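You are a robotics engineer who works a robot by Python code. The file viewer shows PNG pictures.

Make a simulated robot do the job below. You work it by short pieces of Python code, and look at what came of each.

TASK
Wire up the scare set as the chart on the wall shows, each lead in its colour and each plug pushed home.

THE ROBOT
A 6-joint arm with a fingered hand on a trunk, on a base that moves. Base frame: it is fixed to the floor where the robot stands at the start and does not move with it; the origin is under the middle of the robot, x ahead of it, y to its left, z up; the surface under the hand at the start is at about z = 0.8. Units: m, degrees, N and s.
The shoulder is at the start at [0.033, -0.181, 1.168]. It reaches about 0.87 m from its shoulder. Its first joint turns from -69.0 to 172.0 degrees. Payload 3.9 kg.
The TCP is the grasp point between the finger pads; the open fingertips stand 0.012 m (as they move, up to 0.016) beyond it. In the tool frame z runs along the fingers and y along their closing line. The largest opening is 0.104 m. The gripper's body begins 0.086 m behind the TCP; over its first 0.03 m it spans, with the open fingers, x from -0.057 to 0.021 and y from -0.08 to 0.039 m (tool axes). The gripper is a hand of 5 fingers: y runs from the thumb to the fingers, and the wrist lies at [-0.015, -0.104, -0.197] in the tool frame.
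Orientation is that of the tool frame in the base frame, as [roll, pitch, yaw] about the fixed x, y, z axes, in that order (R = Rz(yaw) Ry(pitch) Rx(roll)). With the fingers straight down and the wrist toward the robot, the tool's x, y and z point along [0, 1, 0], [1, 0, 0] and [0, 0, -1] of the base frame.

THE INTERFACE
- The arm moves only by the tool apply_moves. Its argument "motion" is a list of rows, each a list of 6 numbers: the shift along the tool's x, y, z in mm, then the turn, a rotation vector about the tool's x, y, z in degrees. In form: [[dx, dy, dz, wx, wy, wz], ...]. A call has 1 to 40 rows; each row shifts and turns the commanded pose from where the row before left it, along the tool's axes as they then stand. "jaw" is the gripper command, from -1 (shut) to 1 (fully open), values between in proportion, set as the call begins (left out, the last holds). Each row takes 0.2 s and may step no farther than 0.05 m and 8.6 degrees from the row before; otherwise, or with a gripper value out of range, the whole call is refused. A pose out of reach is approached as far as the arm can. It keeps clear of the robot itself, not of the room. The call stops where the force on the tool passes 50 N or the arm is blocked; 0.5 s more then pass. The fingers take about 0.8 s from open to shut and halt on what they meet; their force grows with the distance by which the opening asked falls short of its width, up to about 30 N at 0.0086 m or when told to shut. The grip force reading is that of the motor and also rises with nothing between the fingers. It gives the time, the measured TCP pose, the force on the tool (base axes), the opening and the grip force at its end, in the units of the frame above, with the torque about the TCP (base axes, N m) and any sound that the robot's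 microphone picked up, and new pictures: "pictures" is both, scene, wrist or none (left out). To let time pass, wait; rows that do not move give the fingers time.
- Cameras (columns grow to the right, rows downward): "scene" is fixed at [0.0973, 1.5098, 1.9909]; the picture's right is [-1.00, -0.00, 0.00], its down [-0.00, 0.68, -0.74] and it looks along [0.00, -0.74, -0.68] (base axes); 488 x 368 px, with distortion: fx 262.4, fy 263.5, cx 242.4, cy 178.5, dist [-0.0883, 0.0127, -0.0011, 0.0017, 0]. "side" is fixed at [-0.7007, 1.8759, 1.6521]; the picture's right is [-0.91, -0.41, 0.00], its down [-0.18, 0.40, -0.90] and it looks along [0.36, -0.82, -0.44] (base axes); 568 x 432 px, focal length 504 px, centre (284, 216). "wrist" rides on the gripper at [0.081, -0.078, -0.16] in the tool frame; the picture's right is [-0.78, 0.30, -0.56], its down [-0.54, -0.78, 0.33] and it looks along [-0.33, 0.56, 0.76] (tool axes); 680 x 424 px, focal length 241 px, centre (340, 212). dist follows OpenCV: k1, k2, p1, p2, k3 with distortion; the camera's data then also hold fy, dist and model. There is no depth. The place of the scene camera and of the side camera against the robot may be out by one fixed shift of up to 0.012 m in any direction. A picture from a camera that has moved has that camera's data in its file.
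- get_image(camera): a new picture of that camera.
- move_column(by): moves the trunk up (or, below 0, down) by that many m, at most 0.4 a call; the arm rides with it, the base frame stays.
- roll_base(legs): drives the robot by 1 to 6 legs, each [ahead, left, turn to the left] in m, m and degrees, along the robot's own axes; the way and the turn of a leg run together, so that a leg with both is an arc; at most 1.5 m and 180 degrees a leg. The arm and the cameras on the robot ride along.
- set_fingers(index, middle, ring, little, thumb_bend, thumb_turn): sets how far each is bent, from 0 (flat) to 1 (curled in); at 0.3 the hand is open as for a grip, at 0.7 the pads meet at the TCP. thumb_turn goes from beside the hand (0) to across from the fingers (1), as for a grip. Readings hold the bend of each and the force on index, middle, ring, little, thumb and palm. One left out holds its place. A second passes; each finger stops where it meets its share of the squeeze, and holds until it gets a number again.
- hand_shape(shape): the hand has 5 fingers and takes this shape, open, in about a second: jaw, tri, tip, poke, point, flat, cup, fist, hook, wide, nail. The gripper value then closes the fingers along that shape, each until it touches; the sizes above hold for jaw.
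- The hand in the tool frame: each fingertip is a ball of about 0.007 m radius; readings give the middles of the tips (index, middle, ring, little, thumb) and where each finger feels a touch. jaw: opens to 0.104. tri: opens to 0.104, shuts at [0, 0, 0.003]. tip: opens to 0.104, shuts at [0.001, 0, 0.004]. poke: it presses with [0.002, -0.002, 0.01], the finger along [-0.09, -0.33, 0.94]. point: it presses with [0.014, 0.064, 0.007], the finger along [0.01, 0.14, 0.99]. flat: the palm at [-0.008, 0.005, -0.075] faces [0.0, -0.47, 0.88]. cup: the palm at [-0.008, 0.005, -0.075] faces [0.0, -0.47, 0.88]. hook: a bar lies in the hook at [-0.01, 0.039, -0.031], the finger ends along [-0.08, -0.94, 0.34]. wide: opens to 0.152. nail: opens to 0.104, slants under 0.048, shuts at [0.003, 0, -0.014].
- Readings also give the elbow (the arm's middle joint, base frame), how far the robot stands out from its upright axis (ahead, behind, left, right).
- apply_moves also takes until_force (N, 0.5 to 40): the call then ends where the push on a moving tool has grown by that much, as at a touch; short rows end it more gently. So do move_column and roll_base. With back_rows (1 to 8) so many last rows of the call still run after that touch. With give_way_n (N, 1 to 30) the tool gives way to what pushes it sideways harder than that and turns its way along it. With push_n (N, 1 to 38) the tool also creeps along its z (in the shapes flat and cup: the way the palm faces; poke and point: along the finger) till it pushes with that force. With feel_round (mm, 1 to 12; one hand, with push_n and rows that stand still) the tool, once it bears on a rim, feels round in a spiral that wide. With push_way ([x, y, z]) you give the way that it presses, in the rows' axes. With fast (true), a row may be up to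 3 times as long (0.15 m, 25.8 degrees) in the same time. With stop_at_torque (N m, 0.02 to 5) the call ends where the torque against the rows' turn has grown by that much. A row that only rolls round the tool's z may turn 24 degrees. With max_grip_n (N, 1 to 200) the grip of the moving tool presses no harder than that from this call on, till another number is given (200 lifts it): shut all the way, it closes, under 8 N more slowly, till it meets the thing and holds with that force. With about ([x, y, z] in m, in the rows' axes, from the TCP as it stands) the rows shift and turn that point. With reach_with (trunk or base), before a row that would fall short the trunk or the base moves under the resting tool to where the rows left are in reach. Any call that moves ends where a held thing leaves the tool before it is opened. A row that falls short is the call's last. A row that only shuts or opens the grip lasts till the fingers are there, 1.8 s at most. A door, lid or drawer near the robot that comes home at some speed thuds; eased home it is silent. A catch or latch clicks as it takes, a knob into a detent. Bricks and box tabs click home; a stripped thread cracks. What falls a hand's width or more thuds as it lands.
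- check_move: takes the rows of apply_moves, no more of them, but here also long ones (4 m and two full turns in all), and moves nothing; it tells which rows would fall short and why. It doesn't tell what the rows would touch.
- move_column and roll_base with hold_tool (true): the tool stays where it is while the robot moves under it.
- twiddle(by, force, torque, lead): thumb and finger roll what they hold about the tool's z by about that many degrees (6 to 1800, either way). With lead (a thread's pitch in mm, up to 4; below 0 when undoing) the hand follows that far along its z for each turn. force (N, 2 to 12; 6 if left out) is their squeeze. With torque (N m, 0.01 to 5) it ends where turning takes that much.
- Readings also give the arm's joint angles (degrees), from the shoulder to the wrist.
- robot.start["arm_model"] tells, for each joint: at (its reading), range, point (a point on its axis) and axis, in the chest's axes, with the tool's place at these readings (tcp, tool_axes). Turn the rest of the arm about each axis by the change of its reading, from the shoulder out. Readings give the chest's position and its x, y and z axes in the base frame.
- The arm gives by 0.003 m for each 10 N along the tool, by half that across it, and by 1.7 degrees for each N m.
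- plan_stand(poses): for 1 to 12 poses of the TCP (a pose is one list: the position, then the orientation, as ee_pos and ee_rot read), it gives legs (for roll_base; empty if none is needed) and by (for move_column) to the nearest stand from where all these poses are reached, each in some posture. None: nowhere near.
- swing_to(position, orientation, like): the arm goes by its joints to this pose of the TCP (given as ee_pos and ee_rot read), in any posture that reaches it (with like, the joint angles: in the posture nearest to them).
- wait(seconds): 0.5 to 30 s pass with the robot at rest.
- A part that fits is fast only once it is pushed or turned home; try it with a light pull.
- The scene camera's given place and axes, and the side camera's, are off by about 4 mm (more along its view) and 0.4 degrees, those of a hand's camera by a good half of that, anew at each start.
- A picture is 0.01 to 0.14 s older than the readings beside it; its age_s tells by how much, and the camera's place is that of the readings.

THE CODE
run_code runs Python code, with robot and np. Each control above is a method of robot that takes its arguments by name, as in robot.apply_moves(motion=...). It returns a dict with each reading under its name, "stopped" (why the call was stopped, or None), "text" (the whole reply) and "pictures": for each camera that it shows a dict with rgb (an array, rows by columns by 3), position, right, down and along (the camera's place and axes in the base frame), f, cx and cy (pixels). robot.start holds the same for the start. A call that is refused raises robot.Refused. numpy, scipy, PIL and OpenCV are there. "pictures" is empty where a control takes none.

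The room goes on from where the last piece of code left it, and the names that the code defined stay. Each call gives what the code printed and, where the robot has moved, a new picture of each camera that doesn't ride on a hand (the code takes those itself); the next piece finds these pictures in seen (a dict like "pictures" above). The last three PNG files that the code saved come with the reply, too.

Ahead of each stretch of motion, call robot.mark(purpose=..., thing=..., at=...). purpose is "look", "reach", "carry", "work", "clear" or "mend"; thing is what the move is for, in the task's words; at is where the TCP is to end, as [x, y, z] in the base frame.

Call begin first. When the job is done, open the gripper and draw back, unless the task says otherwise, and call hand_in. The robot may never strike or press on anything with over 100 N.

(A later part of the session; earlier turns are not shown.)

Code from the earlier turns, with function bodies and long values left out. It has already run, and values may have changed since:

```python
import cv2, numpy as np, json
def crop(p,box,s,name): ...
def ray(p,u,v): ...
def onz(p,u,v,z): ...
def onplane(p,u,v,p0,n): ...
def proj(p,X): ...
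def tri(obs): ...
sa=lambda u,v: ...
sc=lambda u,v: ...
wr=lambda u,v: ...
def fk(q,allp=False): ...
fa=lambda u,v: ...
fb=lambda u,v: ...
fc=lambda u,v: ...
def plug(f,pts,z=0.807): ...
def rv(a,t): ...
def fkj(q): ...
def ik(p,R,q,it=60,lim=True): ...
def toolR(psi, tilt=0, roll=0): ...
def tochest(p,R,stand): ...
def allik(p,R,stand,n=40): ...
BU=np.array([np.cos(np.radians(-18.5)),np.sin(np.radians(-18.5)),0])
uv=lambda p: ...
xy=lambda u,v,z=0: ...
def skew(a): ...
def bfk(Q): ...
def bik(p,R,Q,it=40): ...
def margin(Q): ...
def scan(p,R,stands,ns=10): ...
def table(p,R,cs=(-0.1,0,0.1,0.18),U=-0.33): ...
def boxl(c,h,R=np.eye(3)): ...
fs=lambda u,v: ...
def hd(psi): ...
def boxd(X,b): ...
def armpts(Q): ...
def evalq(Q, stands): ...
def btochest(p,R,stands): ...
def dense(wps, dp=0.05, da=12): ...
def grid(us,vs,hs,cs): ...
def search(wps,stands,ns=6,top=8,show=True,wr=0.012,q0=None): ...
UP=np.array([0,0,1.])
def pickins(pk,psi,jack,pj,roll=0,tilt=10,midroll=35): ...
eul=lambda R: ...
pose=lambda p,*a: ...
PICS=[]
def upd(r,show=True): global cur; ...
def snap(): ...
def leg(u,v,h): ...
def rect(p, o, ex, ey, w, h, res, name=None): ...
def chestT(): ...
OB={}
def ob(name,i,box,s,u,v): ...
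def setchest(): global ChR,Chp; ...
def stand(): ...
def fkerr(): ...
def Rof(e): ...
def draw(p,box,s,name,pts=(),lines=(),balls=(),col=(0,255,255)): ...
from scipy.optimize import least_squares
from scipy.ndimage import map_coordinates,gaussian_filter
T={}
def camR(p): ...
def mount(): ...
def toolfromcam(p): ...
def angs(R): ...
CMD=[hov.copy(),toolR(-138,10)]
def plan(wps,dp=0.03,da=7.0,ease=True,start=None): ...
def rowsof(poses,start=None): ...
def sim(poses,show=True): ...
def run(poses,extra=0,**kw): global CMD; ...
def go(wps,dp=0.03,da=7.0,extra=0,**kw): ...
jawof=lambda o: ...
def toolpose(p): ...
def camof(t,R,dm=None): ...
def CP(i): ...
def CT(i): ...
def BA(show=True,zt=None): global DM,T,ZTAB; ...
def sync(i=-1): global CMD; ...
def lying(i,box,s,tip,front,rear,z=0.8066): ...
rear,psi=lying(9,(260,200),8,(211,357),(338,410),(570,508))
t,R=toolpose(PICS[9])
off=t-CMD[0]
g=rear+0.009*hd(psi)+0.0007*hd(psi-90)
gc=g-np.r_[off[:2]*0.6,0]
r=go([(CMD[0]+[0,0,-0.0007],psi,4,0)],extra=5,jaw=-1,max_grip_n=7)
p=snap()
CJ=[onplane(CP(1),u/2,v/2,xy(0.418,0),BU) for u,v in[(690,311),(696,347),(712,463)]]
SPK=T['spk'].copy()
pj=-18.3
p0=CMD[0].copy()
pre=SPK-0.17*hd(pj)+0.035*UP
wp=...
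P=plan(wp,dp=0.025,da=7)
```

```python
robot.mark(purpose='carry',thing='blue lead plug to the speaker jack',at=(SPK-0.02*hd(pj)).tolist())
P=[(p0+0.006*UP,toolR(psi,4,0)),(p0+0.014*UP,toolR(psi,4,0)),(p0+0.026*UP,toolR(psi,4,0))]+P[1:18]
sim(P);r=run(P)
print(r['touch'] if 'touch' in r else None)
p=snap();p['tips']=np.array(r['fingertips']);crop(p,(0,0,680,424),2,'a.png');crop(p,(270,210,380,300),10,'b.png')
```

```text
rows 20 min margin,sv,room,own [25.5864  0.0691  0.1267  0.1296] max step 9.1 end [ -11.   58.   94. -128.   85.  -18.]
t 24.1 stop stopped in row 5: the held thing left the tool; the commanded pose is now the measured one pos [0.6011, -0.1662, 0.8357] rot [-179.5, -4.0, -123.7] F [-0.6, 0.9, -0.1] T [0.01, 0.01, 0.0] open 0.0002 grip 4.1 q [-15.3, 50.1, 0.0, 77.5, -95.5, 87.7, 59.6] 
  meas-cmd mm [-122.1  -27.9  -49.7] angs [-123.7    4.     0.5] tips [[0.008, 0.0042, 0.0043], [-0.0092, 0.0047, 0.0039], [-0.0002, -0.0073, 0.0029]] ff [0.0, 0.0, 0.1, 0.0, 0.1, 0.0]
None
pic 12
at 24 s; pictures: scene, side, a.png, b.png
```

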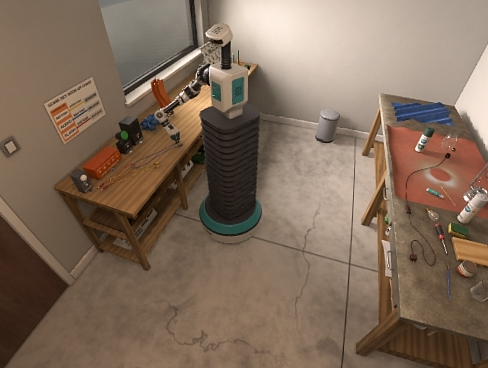

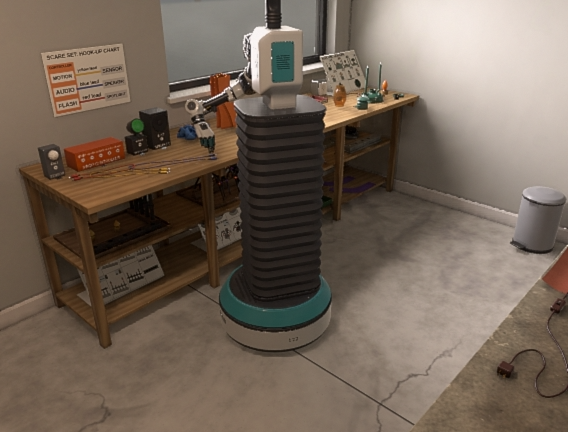

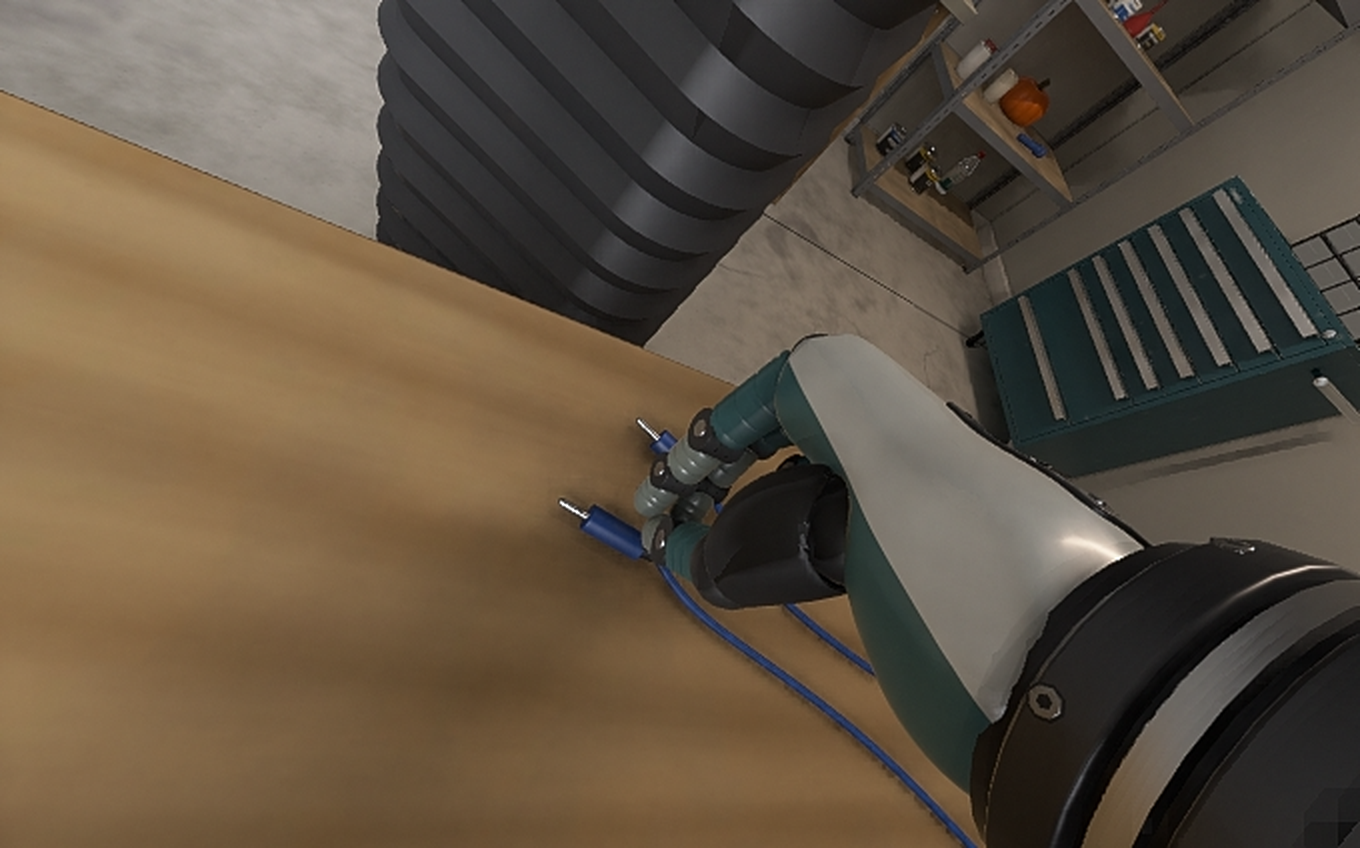

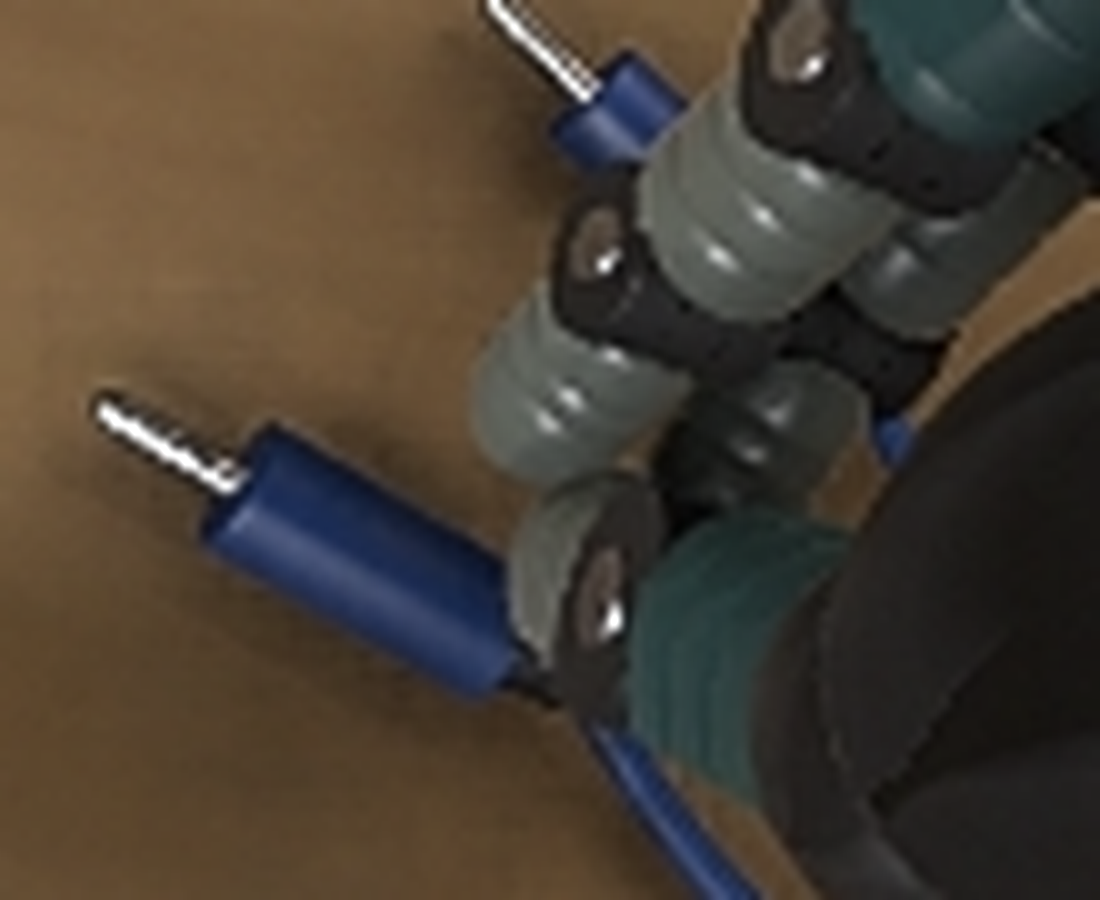

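```python
rear,psi=lying(12,(270,210),10,(92,400),(240,485),(497,637))
robot.mark(purpose='mend',thing='blue lead, inner plug',at=[*rear[:2],0.81])
r=upd(robot.hand_shape(shape='nail'));print(r['fingertips'],r['bend'])
g=rear+0.006*hd(psi)
r=go([([g[0],g[1],0.831],psi,0,0)],extra=3,jaw=jawof(0.023));print(r['text'])
p=snap();p['tips']=np.array(r['fingertips']);crop(p,(260,170,420,320),7,'a.png')
draw(CT(len(PICS)-1),(290,190,400,310),8,'b.png',balls=[(t,0.007) for t in p['tips']])
```

```text
rear [ 0.6083 -0.1669  0.8066] heading -126.2 pin,body 0.0144 0.0266
t 25.0 stop None pos [0.6009, -0.1662, 0.8359] rot [-179.5, -4.0, -123.7] F [-0.2, -0.7, 1.2] T [-0.03, -0.01, 0.04] open 0.095 grip 0.1 q [-15.4, 50.1, 0.0, 77.6, -95.5, 87.7, 59.6] 
[[0.0022, 0.0553, 0.0043], [-0.0092, -0.0044, -0.0462], [-0.025, -0.0067, -0.0552], [-0.0359, -0.0087, -0.0617], [0.0004, -0.0579, 0.0023]] [0.33, 0.93, 0.95, 0.96, 0.33, 0.98]
rows 1 min margin,sv,room,own [33.3882  0.0789  0.1433  0.1389] max step 6.1 end [-19.  52.  77. -90.  82.  56.]
t 26.7 stop None pos [0.6055, -0.1733, 0.8308] rot [-179.9, 0.2, -126.1] F [0.5, -0.9, 0.0] T [-0.03, -0.04, 0.0] open 0.0319 grip 0.1 q [-19.4, 52.2, 0.0, 77.2, -89.6, 81.2, 56.0] 
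  meas-cmd mm [ 0.7 -1.6 -0.2] angs [-126.1   -0.2    0.1] tips [[0.0021, 0.0209, -0.0136], [-0.0092, -0.0044, -0.0462], [0.0023, -0.0212, -0.0144]] ff [0.0, 0.0, 0.0, 0.0, 0.0, 0.1]
time_s: 26.7
ee_pos: [0.6055, -0.1733, 0.8308]
ee_rot: [-179.9, 0.2, -126.1]
contact_force: [0.5, -0.9, 0.0]
mean force: [0.46, 0.09, -0.03]
wrist_torque: [-0.03, -0.04, 0.0]
opening: 0.0319
grip_force: 0.1
shape: nail
bend: [0.71, 0.93, 0.95, 0.96, 0.45, 1.0]
finger forces: [0.0, 0.0, 0.0, 0.0, 0.0, 0.1]
fingertips: [[0.0021, 0.0209, -0.0136], [-0.0092, -0.0044, -0.0462], [-0.025, -0.0067, -0.0552], [-0.0359, -0.0087, -0.0617], [0.0023, -0.0212, -0.0144]]
joint angles: [-19.4, 52.2, 0.0, 77.2, -89.6, 81.2, 56.0]
elbow: [0.468, -0.3839, 1.1518]
joints allow a turn about the tool's z of: [80.0, -60.0]
trunk travel left (down, up): [-0.456, 0.001]
robot x, y, heading: [0.1957, -0.0339, 41.9]
stands out: [0.297, 0.314, 0.296, 0.577]
chest position: [0.1758, -0.0595, 1.3519]
chest axes: [[0.7437, 0.6685, 0.0006], [-0.6685, 0.7437, 0.0039], [0.0022, -0.0033, 1.0]]
pic 13
at 27 s; pictures: scene, side, a.png, b.png
```

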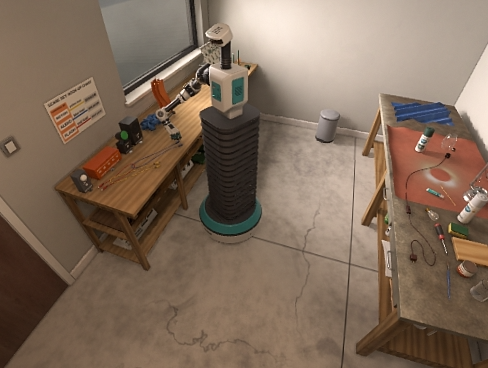

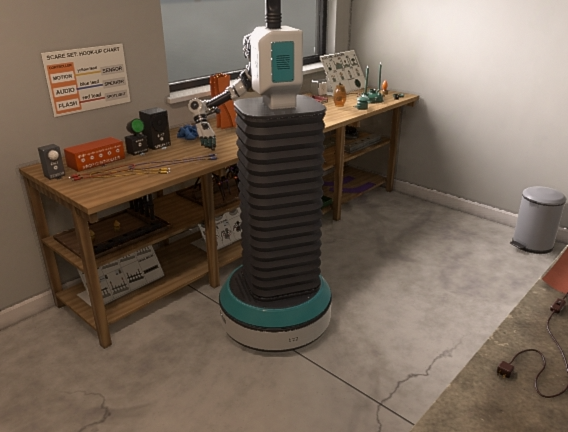

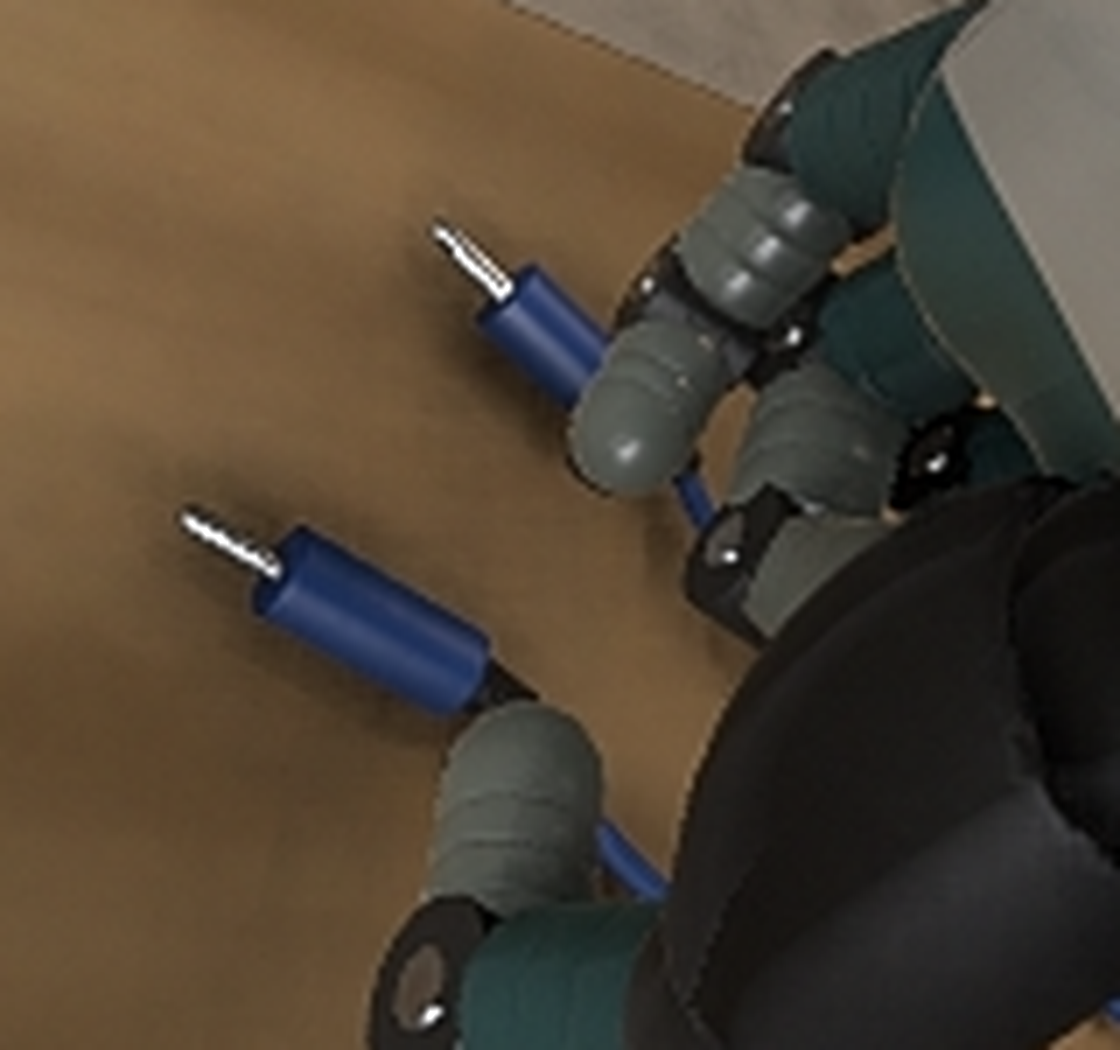

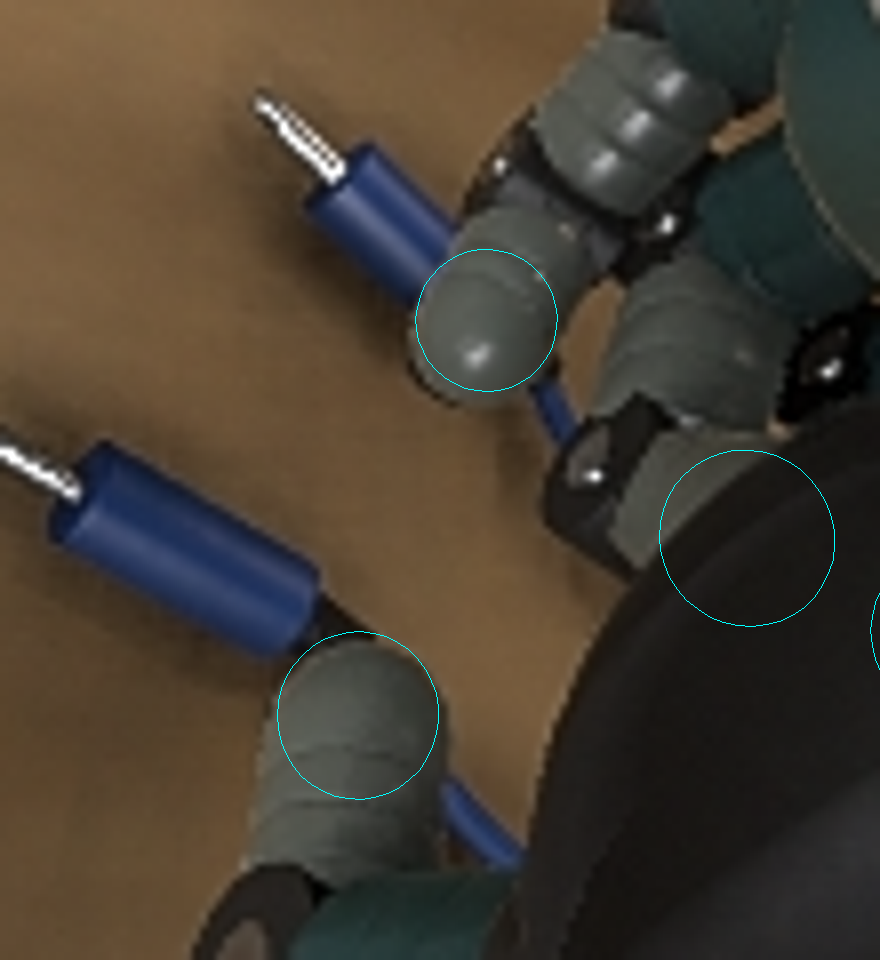

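```python
rear,psi=lying(13,(260,170),7,(180,513),(281,571),(466,676))
t,R=toolpose(PICS[13]);print('off',t-CMD[0])
CMD[0]=CMD[0]+0.8*(t-CMD[0])
PX=0.0022
g=rear+(0.008-PX)*hd(psi);g[2]=0.7995;print(g)
robot.mark(purpose='reach',thing='blue lead, inner plug',at=g.tolist())
r=go([(g+0.015*UP,psi,0,0),(g,psi,0,0)],dp=0.008)
p=snap();p['tips']=np.array(r['fingertips']);crop(p,(280,190,400,310),8,'a.png')
r=upd(robot.apply_moves(motion=[[0]*6]*5,push_n=3));print(r['text'])
p=snap();p['tips']=np.array(r['fingertips']);crop(p,(280,190,400,310),8,'b.png')
```

```text
rear [ 0.6091 -0.1669  0.8066] heading -125.6 pin,body 0.0142 0.0279
off [ 0.0002 -0.0013  0.0006]
[ 0.6057 -0.1716  0.7995]
rows 6 min margin,sv,room,own [31.7077  0.0797  0.1118  0.1293] max step 1.3 end [-15.  47.  70. -95.  83.  51.]
t 28.5 stop None pos [0.6062, -0.1724, 0.7983] rot [-179.9, 0.4, -125.6] F [0.2, 0.2, 0.1] T [0.0, -0.01, -0.02] open 0.0231 grip 0.1 q [-15.3, 46.9, 0.0, 70.6, -95.0, 82.9, 51.5] 
  meas-cmd mm [ 0.5 -0.8 -1.2] angs [-125.6   -0.4    0.1] tips [[0.002, 0.019, -0.0138], [-0.0092, -0.0044, -0.0462], [0.0025, -0.0192, -0.0153]] ff [0.0, 0.0, 0.1, 0.1, 0.0, 0.0]
pic 14
t 30.0 stop None pos [0.6057, -0.1723, 0.7929] rot [-179.9, 0.4, -125.6] F [0.3, -0.1, 0.3] T [0.01, 0.03, 0.08] open 0.0231 grip 0.0 q [-14.8, 46.2, 0.0, 69.6, -95.8, 82.9, 50.8] 
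time_s: 30.0
ee_pos: [0.6057, -0.1723, 0.7929]
ee_rot: [-179.9, 0.4, -125.6]
contact_force: [0.3, -0.1, 0.3]
mean force: [-0.18, -0.08, 0.11]
wrist_torque: [0.01, 0.03, 0.08]
opening: 0.0231
grip_force: 0.0
shape: nail
bend: [0.71, 0.93, 0.95, 0.96, 0.5, 1.0]
finger forces: [0.5, 0.1, 0.0, 0.0, 0.0, 0.0]
fingertips: [[0.002, 0.019, -0.0138], [-0.0092, -0.0044, -0.0462], [-0.0253, -0.0066, -0.0551], [-0.0359, -0.0087, -0.0617], [0.0025, -0.0192, -0.0153]]
touch: [[0.0063, 0.0148, -0.0061], -, -, -, -]
joint angles: [-14.8, 46.2, 0.0, 69.6, -95.8, 82.9, 50.8]
elbow: [0.4583, -0.3638, 1.1251]
joints allow a turn about the tool's z of: [80.0, -80.0]
trunk travel left (down, up): [-0.456, 0.001]
robot x, y, heading: [0.1957, -0.0339, 42.0]
stands out: [0.3, 0.314, 0.296, 0.575]
chest position: [0.1756, -0.0592, 1.3519]
chest axes: [[0.7437, 0.6685, 0.0005], [-0.6685, 0.7437, 0.0037], [0.0021, -0.0031, 1.0]]
pic 15
at 30 s; pictures: scene, side, a.png, b.png
```

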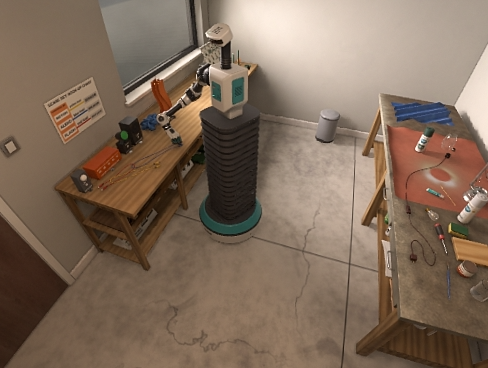

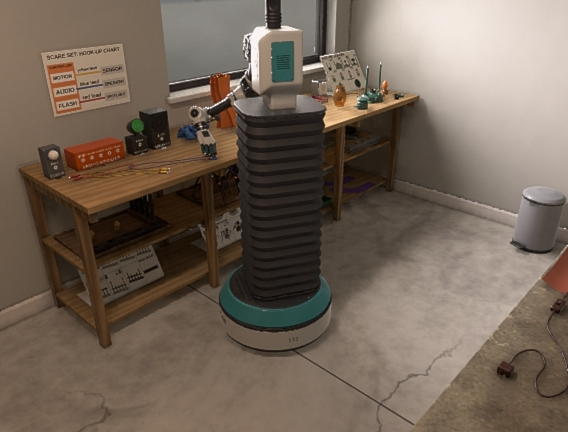

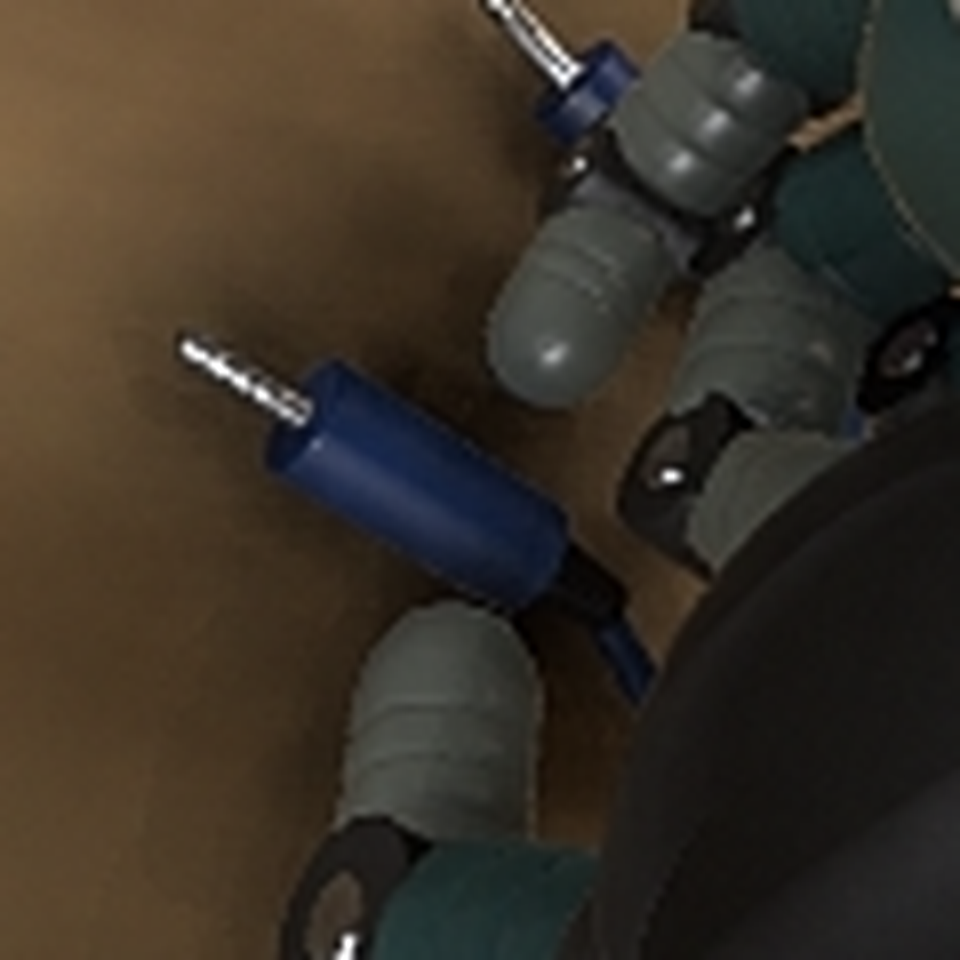

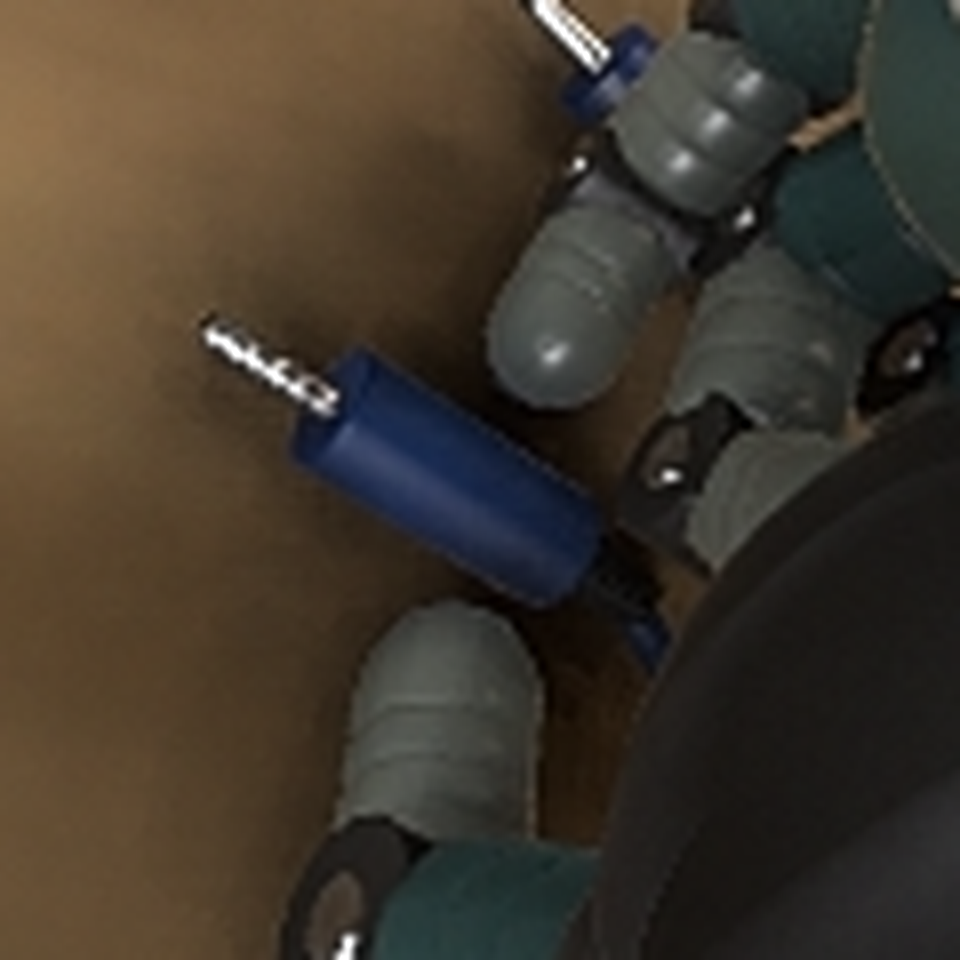

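```python
def show(r):print({k:r.get(k) for k in('finger forces','touch','mean force','bend')},[r['fingertips'][i] for i in(0,4)])
r=upd(robot.apply_moves(motion=[[0]*6]*4,push_n=3));show(r)
r=upd(robot.apply_moves(motion=[[0]*6]*6,push_n=3,jaw=-1,max_grip_n=5));show(r)
CMD=[np.array(r['ee_pos']),CMD[1]]
p=snap();p['tips']=np.array(r['fingertips']);crop(p,(280,190,400,310),8,'a.png')
```

```text
t 30.9 stop None pos [0.6057, -0.1717, 0.7934] rot [180.0, 0.4, -125.6] F [-1.7, 0.3, 2.8] T [0.02, 0.03, -0.03] open 0.0234 grip 0.0 q [-14.6, 46.0, 0.0, 69.2, -95.9, 83.1, 50.6] 
{'finger forces': [2.6, 0.0, 0.0, 0.1, 0.4, 0.1], 'touch': [[0.0064, 0.0151, -0.0071], None, None, None, [0.0017, -0.019, -0.0069]], 'mean force': [-0.42, -0.19, 1.74], 'bend': [0.72, 0.93, 0.95, 0.96, 0.5, 1.0]} [[0.0032, 0.019, -0.0144], [0.0025, -0.0192, -0.0153]]
t 32.6 stop None pos [0.6052, -0.1708, 0.7931] rot [180.0, 0.4, -125.6] F [-0.1, 0.2, 3.1] T [-0.02, 0.03, 0.0] open 0.008 grip 5.1 q [-14.5, 46.0, 0.0, 69.1, -95.9, 83.1, 50.6] 
{'finger forces': [7.5, 0.0, 0.1, 0.0, 5.2, 0.0], 'touch': [[0.0052, 0.0049, -0.0117], None, None, None, [0.0031, -0.0088, -0.014]], 'mean force': [-1.0, 0.73, 3.38], 'bend': [0.76, 0.95, 0.97, 0.98, 0.5, 1.0]} [[0.0037, 0.0067, -0.0145], [0.0029, -0.0152, -0.0162]]
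pic 16
at 33 s; pictures: scene, side, a.png
```

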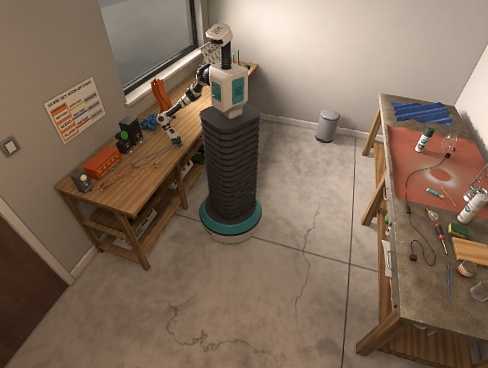

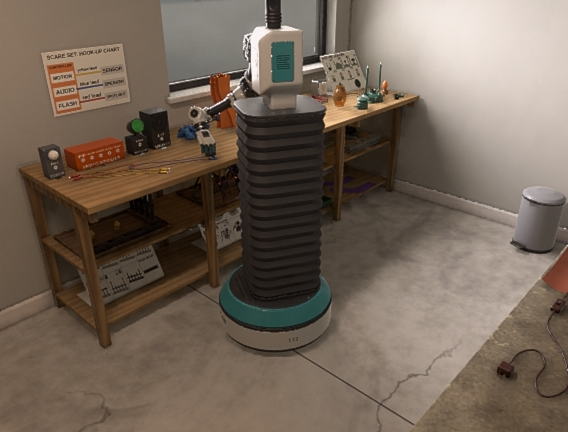

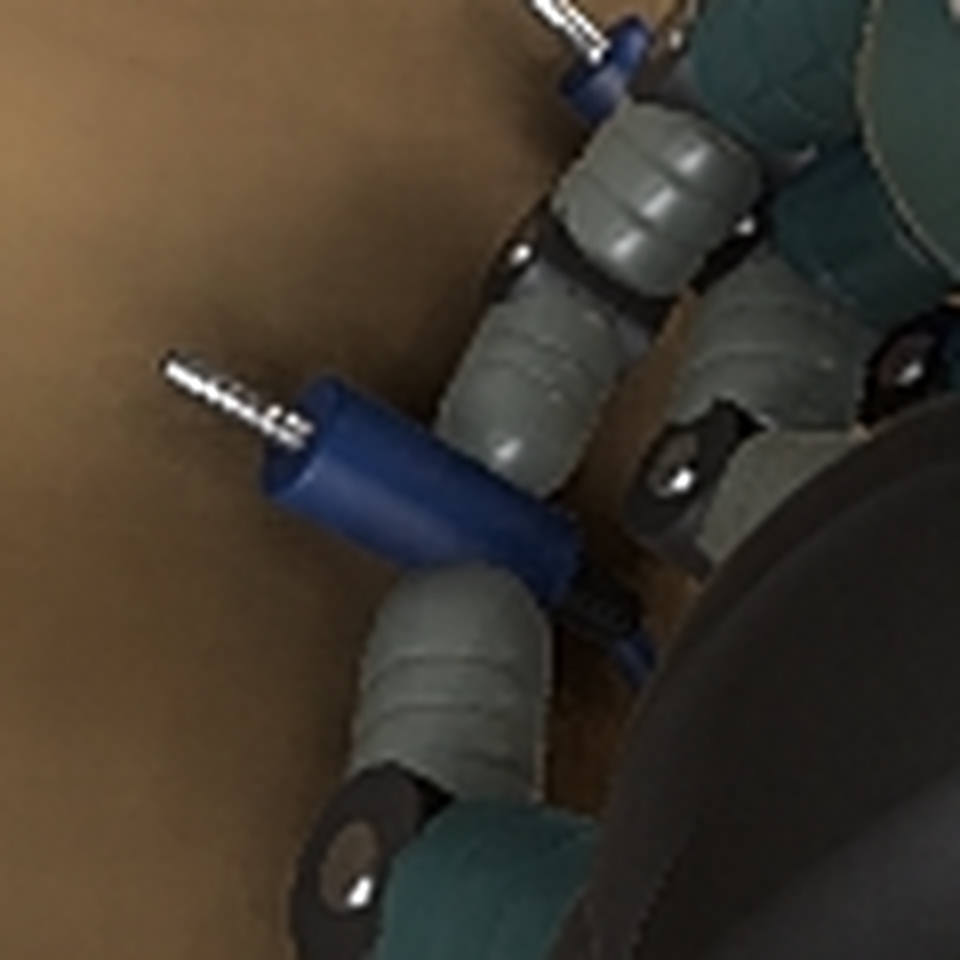

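```python
robot.mark(purpose='carry',thing='blue lead plug to the speaker jack',at=(SPK-0.02*hd(pj)).tolist())
p0=CMD[0].copy()
r=run([(p0+k*0.008*UP,CMD[1]) for k in range(1,5)]);show(r)
p=snap();p['tips']=np.array(r['fingertips']);crop(p,(280,190,400,310),8,'a.png')
```

```text
t 33.8 stop None pos [0.6059, -0.1707, 0.8229] rot [-179.9, 0.4, -125.6] F [-0.5, -0.5, 0.1] T [-0.01, 0.0, 0.01] open 0.0064 grip 4.6 q [-18.1, 50.6, 0.0, 75.8, -91.4, 82.1, 54.9] 
  meas-cmd mm [ 0.7  0.1 -2.2] angs [-125.6   -0.4    0.1] tips [[0.0039, 0.0069, -0.013], [-0.0091, -0.0032, -0.0572], [0.0031, -0.0149, -0.0152]] ff [4.9, 0.0, 0.1, 0.1, 4.6, 0.0]
{'finger forces': [4.9, 0.0, 0.1, 0.1, 4.6, 0.0], 'touch': [[0.0038, 0.0035, -0.013], None, None, None, [0.0035, -0.0093, -0.0123]], 'mean force': None, 'bend': [0.75, 0.99, 1.0, 1.0, 0.5, 1.0]} [[0.0039, 0.0069, -0.013], [0.0031, -0.0149, -0.0152]]
pic 17
at 34 s; pictures: scene, side, a.png
```

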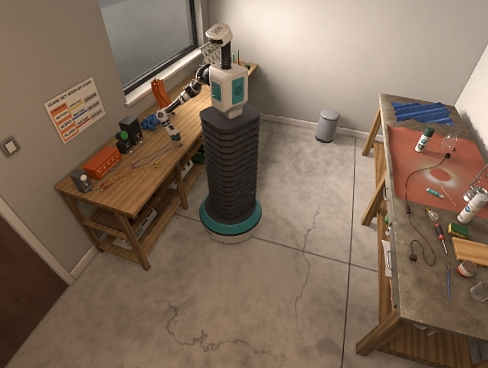

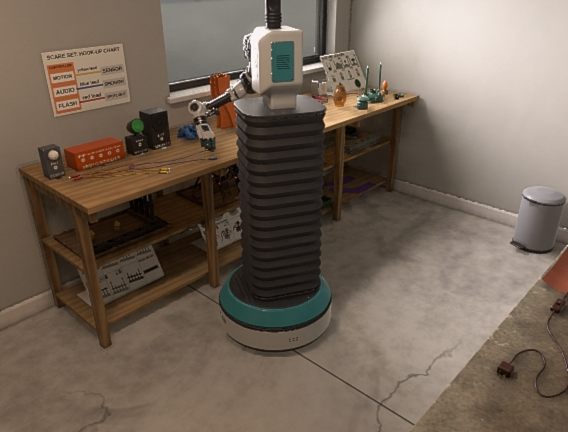

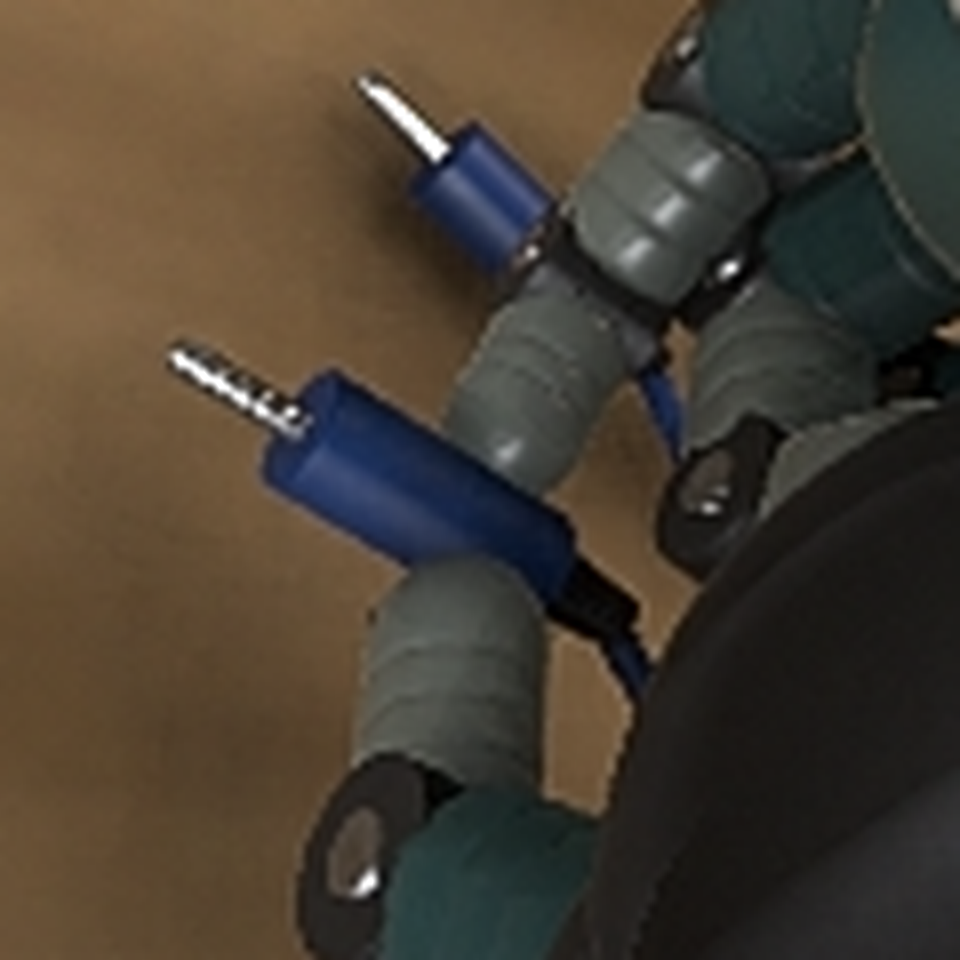

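```python
PIN=np.array([0.0035,-0.0035,-0.0128])
def W(pp,psi,tilt=0,roll=0,off=None):
    off=PIN if off is None else off
    return (np.array(pp)-toolR(psi,tilt,roll)@off,psi,tilt,roll)
pp0=CMD[0]+CMD[1]@PIN
look=SPK-0.19*hd(pj)+0.03*UP+0.01*hd(pj-90)
wp=[W(0.75*pp0+0.25*look+0.035*UP,-92,0,26),W(look,-24,0,30)]
P=plan(wp,dp=0.025,da=7);Q=sim(P)
print(proj(camof(*P[-1]),SPK))
r=run(P);show(r)
p=snap();p['tips']=np.array(r['fingertips']);crop(p,(0,0,680,424),2,'a.png');crop(p,(280,190,400,310),8,'b.png')
```

```text
rows 17 min margin,sv,room,own [26.7045  0.0684  0.1453  0.1385] max step 8.5 end [  -7.   53.   88. -130.   88.  -25.]
[ 44.1659 131.0292]
t 37.6 stop None pos [0.7258, -0.1356, 0.8641] rot [-150.0, 0.2, -24.2] F [-0.1, -0.9, 1.1] T [-0.03, 0.02, 0.02] open 0.0069 grip 5.4 q [-7.0, 53.2, 0.0, 88.3, -129.6, 88.3, -25.0] 
  meas-cmd mm [-0.  -0.1 -2.4] angs [-24.3  -0.2  30. ] tips [[0.0037, 0.0075, -0.0144], [-0.0091, -0.0032, -0.0572], [0.0024, -0.0137, -0.0148]] ff [5.1, 0.1, 0.0, 0.0, 4.8, 0.0]
{'finger forces': [5.1, 0.1, 0.0, 0.0, 4.8, 0.0], 'touch': [[0.0035, 0.0023, -0.0134], None, None, None, [0.0021, -0.0086, -0.0139]], 'mean force': None, 'bend': [0.75, 0.99, 1.0, 1.0, 0.5, 1.0]} [[0.0037, 0.0075, -0.0144], [0.0024, -0.0137, -0.0148]]
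pic 18
at 38 s; pictures: scene, side, a.png, b.png
```

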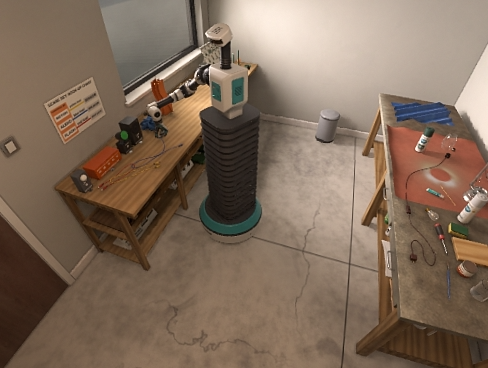

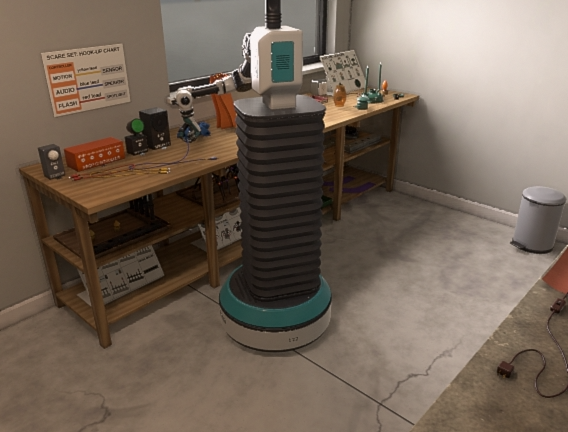

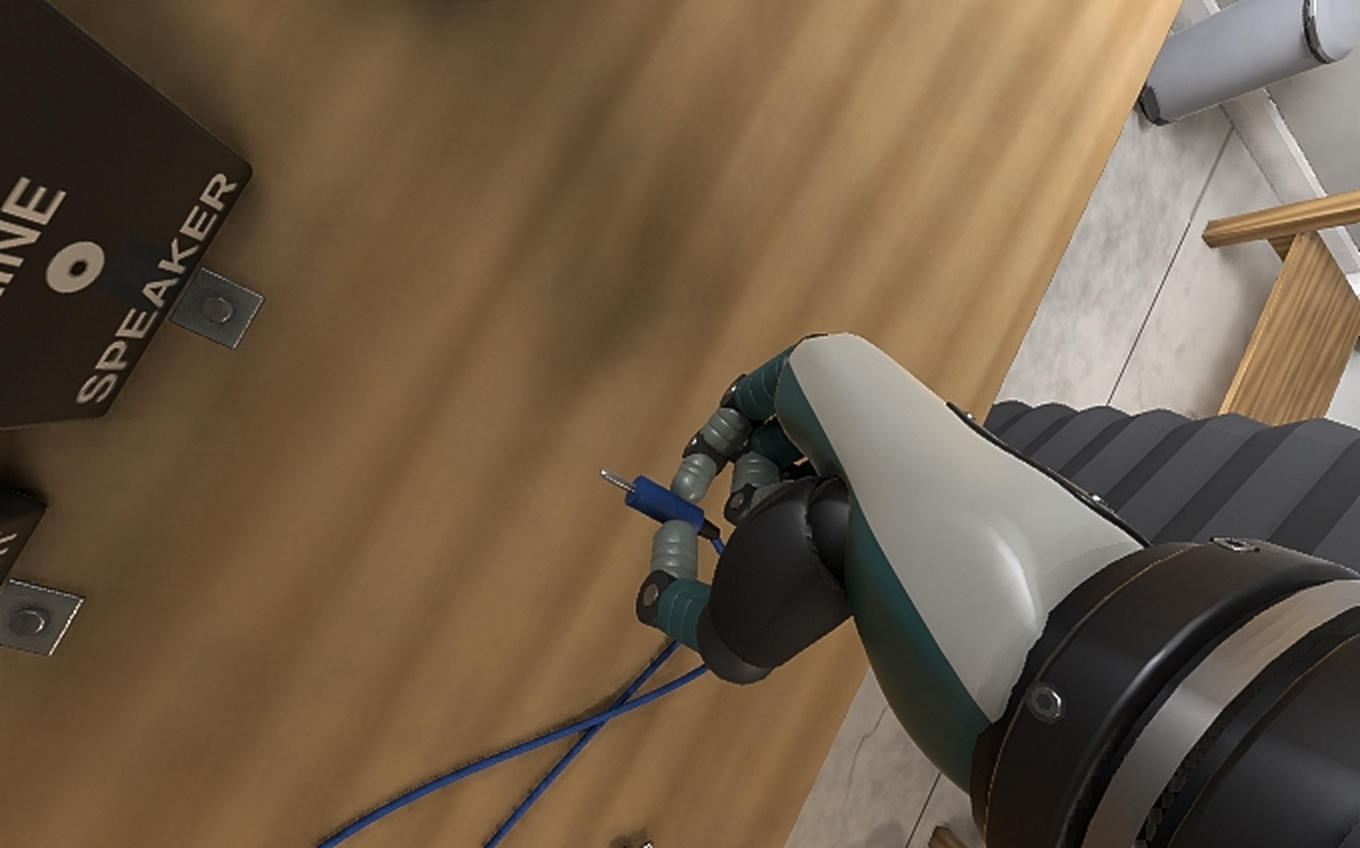

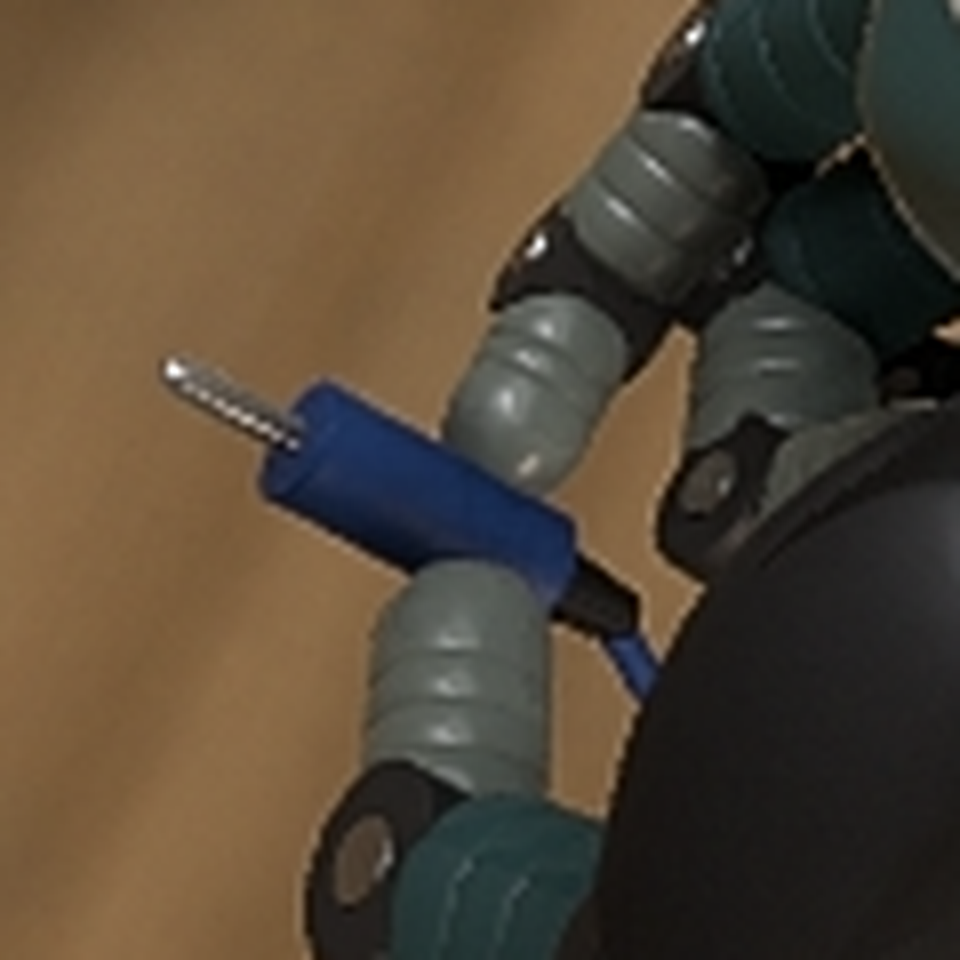

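```python
PO=0.5
def ringfit(i,X,psi_,name=None,half=0.013,Ro=0.008):
    c=CP(i);ex=hd(psi_-90);ey=-UP;g=c['rgb'].astype(float);g=g[...,1]*0.5+g[...,2]*0.5
    u0,v0=proj(c,X);cs=proj(c,[X+a*half*ex+b*half*ey for a in(-1,1) for b in(-1,1)])
    lo=np.maximum(np.floor(cs.min(0)).astype(int)-1,0);hi=np.minimum(np.ceil(cs.max(0)).astype(int)+1,[680,424])
    ss=4;U,V=np.meshgrid((np.arange(lo[0]*ss,hi[0]*ss)+.5)/ss,(np.arange(lo[1]*ss,hi[1]*ss)+.5)/ss)
    d=((U-340)/241.2)[...,None]*c['right']+((V-212)/241.2)[...,None]*c['down']+c['along'];n=hd(psi_)
    Y=c['position']+d*(((X-c['position'])@n)/(d@n))[...,None]-X;A=Y@ex*1e3;B=Y@ey*1e3
    dn=lambda M:M.reshape(M.shape[0]//ss,ss,M.shape[1]//ss,ss).mean((1,3))
    G=g[lo[1]:hi[1],lo[0]:hi[0]];m=dn(np.hypot(A,B))<half*1e3*0.9
    def res(x):
        r=np.hypot(A-x[0],B-x[1]);sg=lambda t:1/(1+np.exp(-np.clip(t/0.2,-30,30)))
        M=np.stack([dn(gaussian_filter(sg(x[2]-r),0.55*ss)),dn(gaussian_filter(sg(x[3]-r),0.55*ss)),np.ones(G.shape)],-1)[m]
        return M@np.linalg.lstsq(M,G[m],rcond=None)[0]-G[m]
    s=least_squares(res,[0,0,Ro*1e3,2.8],diff_step=None,x_scale=1,loss='soft_l1',f_scale=8)
    Xc=X+(s.x[0]*ex+s.x[1]*ey)*1e-3
    if name:rect(c,Xc-0.02*ex-0.02*ey,ex,ey,0.04,0.04,0.00008,name)
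    return proj(c,Xc),s.x.round(2),np.sqrt(np.mean(s.fun**2)).round(1)
def addring(k,i,X,psi_,name=None):
    X=np.array(X)
    for it in range(2):
        uvv,x,e=ringfit(i,X,psi_,name);X=onplane(CP(i),*uvv,X,hd(psi_))
    OB[k]=[o for o in OB.get(k,[]) if o[0]!=i]+[(i,*uvv)];print(k,i,uvv,x,e)
X18=onplane(CP(18),75/2,267/2,SPK,hd(pj));print(X18)
addring('spk',18,X18,pj,'a.png')
for i in(0,1,2):addring('spk',i,SPK,pj)
crop(PICS[18],(0,60,140,230),7,'b.png');crop(PICS[18],(295,228,367,276),16,'c.png')
```

```text
[ 0.9112 -0.19    0.8495]
spk 18 [ 38.5628 133.8147] [-0.    0.    8.23  2.5 ] 11.0
spk 0 [293.0067  74.9977] [-0.    0.    8.16  3.74] 12.1
spk 1 [376.7998 375.0047] [-0.    0.    7.98  3.44] 11.0
spk 2 [324.3168 360.9457] [0.02 0.01 8.06 2.98] 12.9
at 38 s; pictures: a.png, b.png, c.png
```

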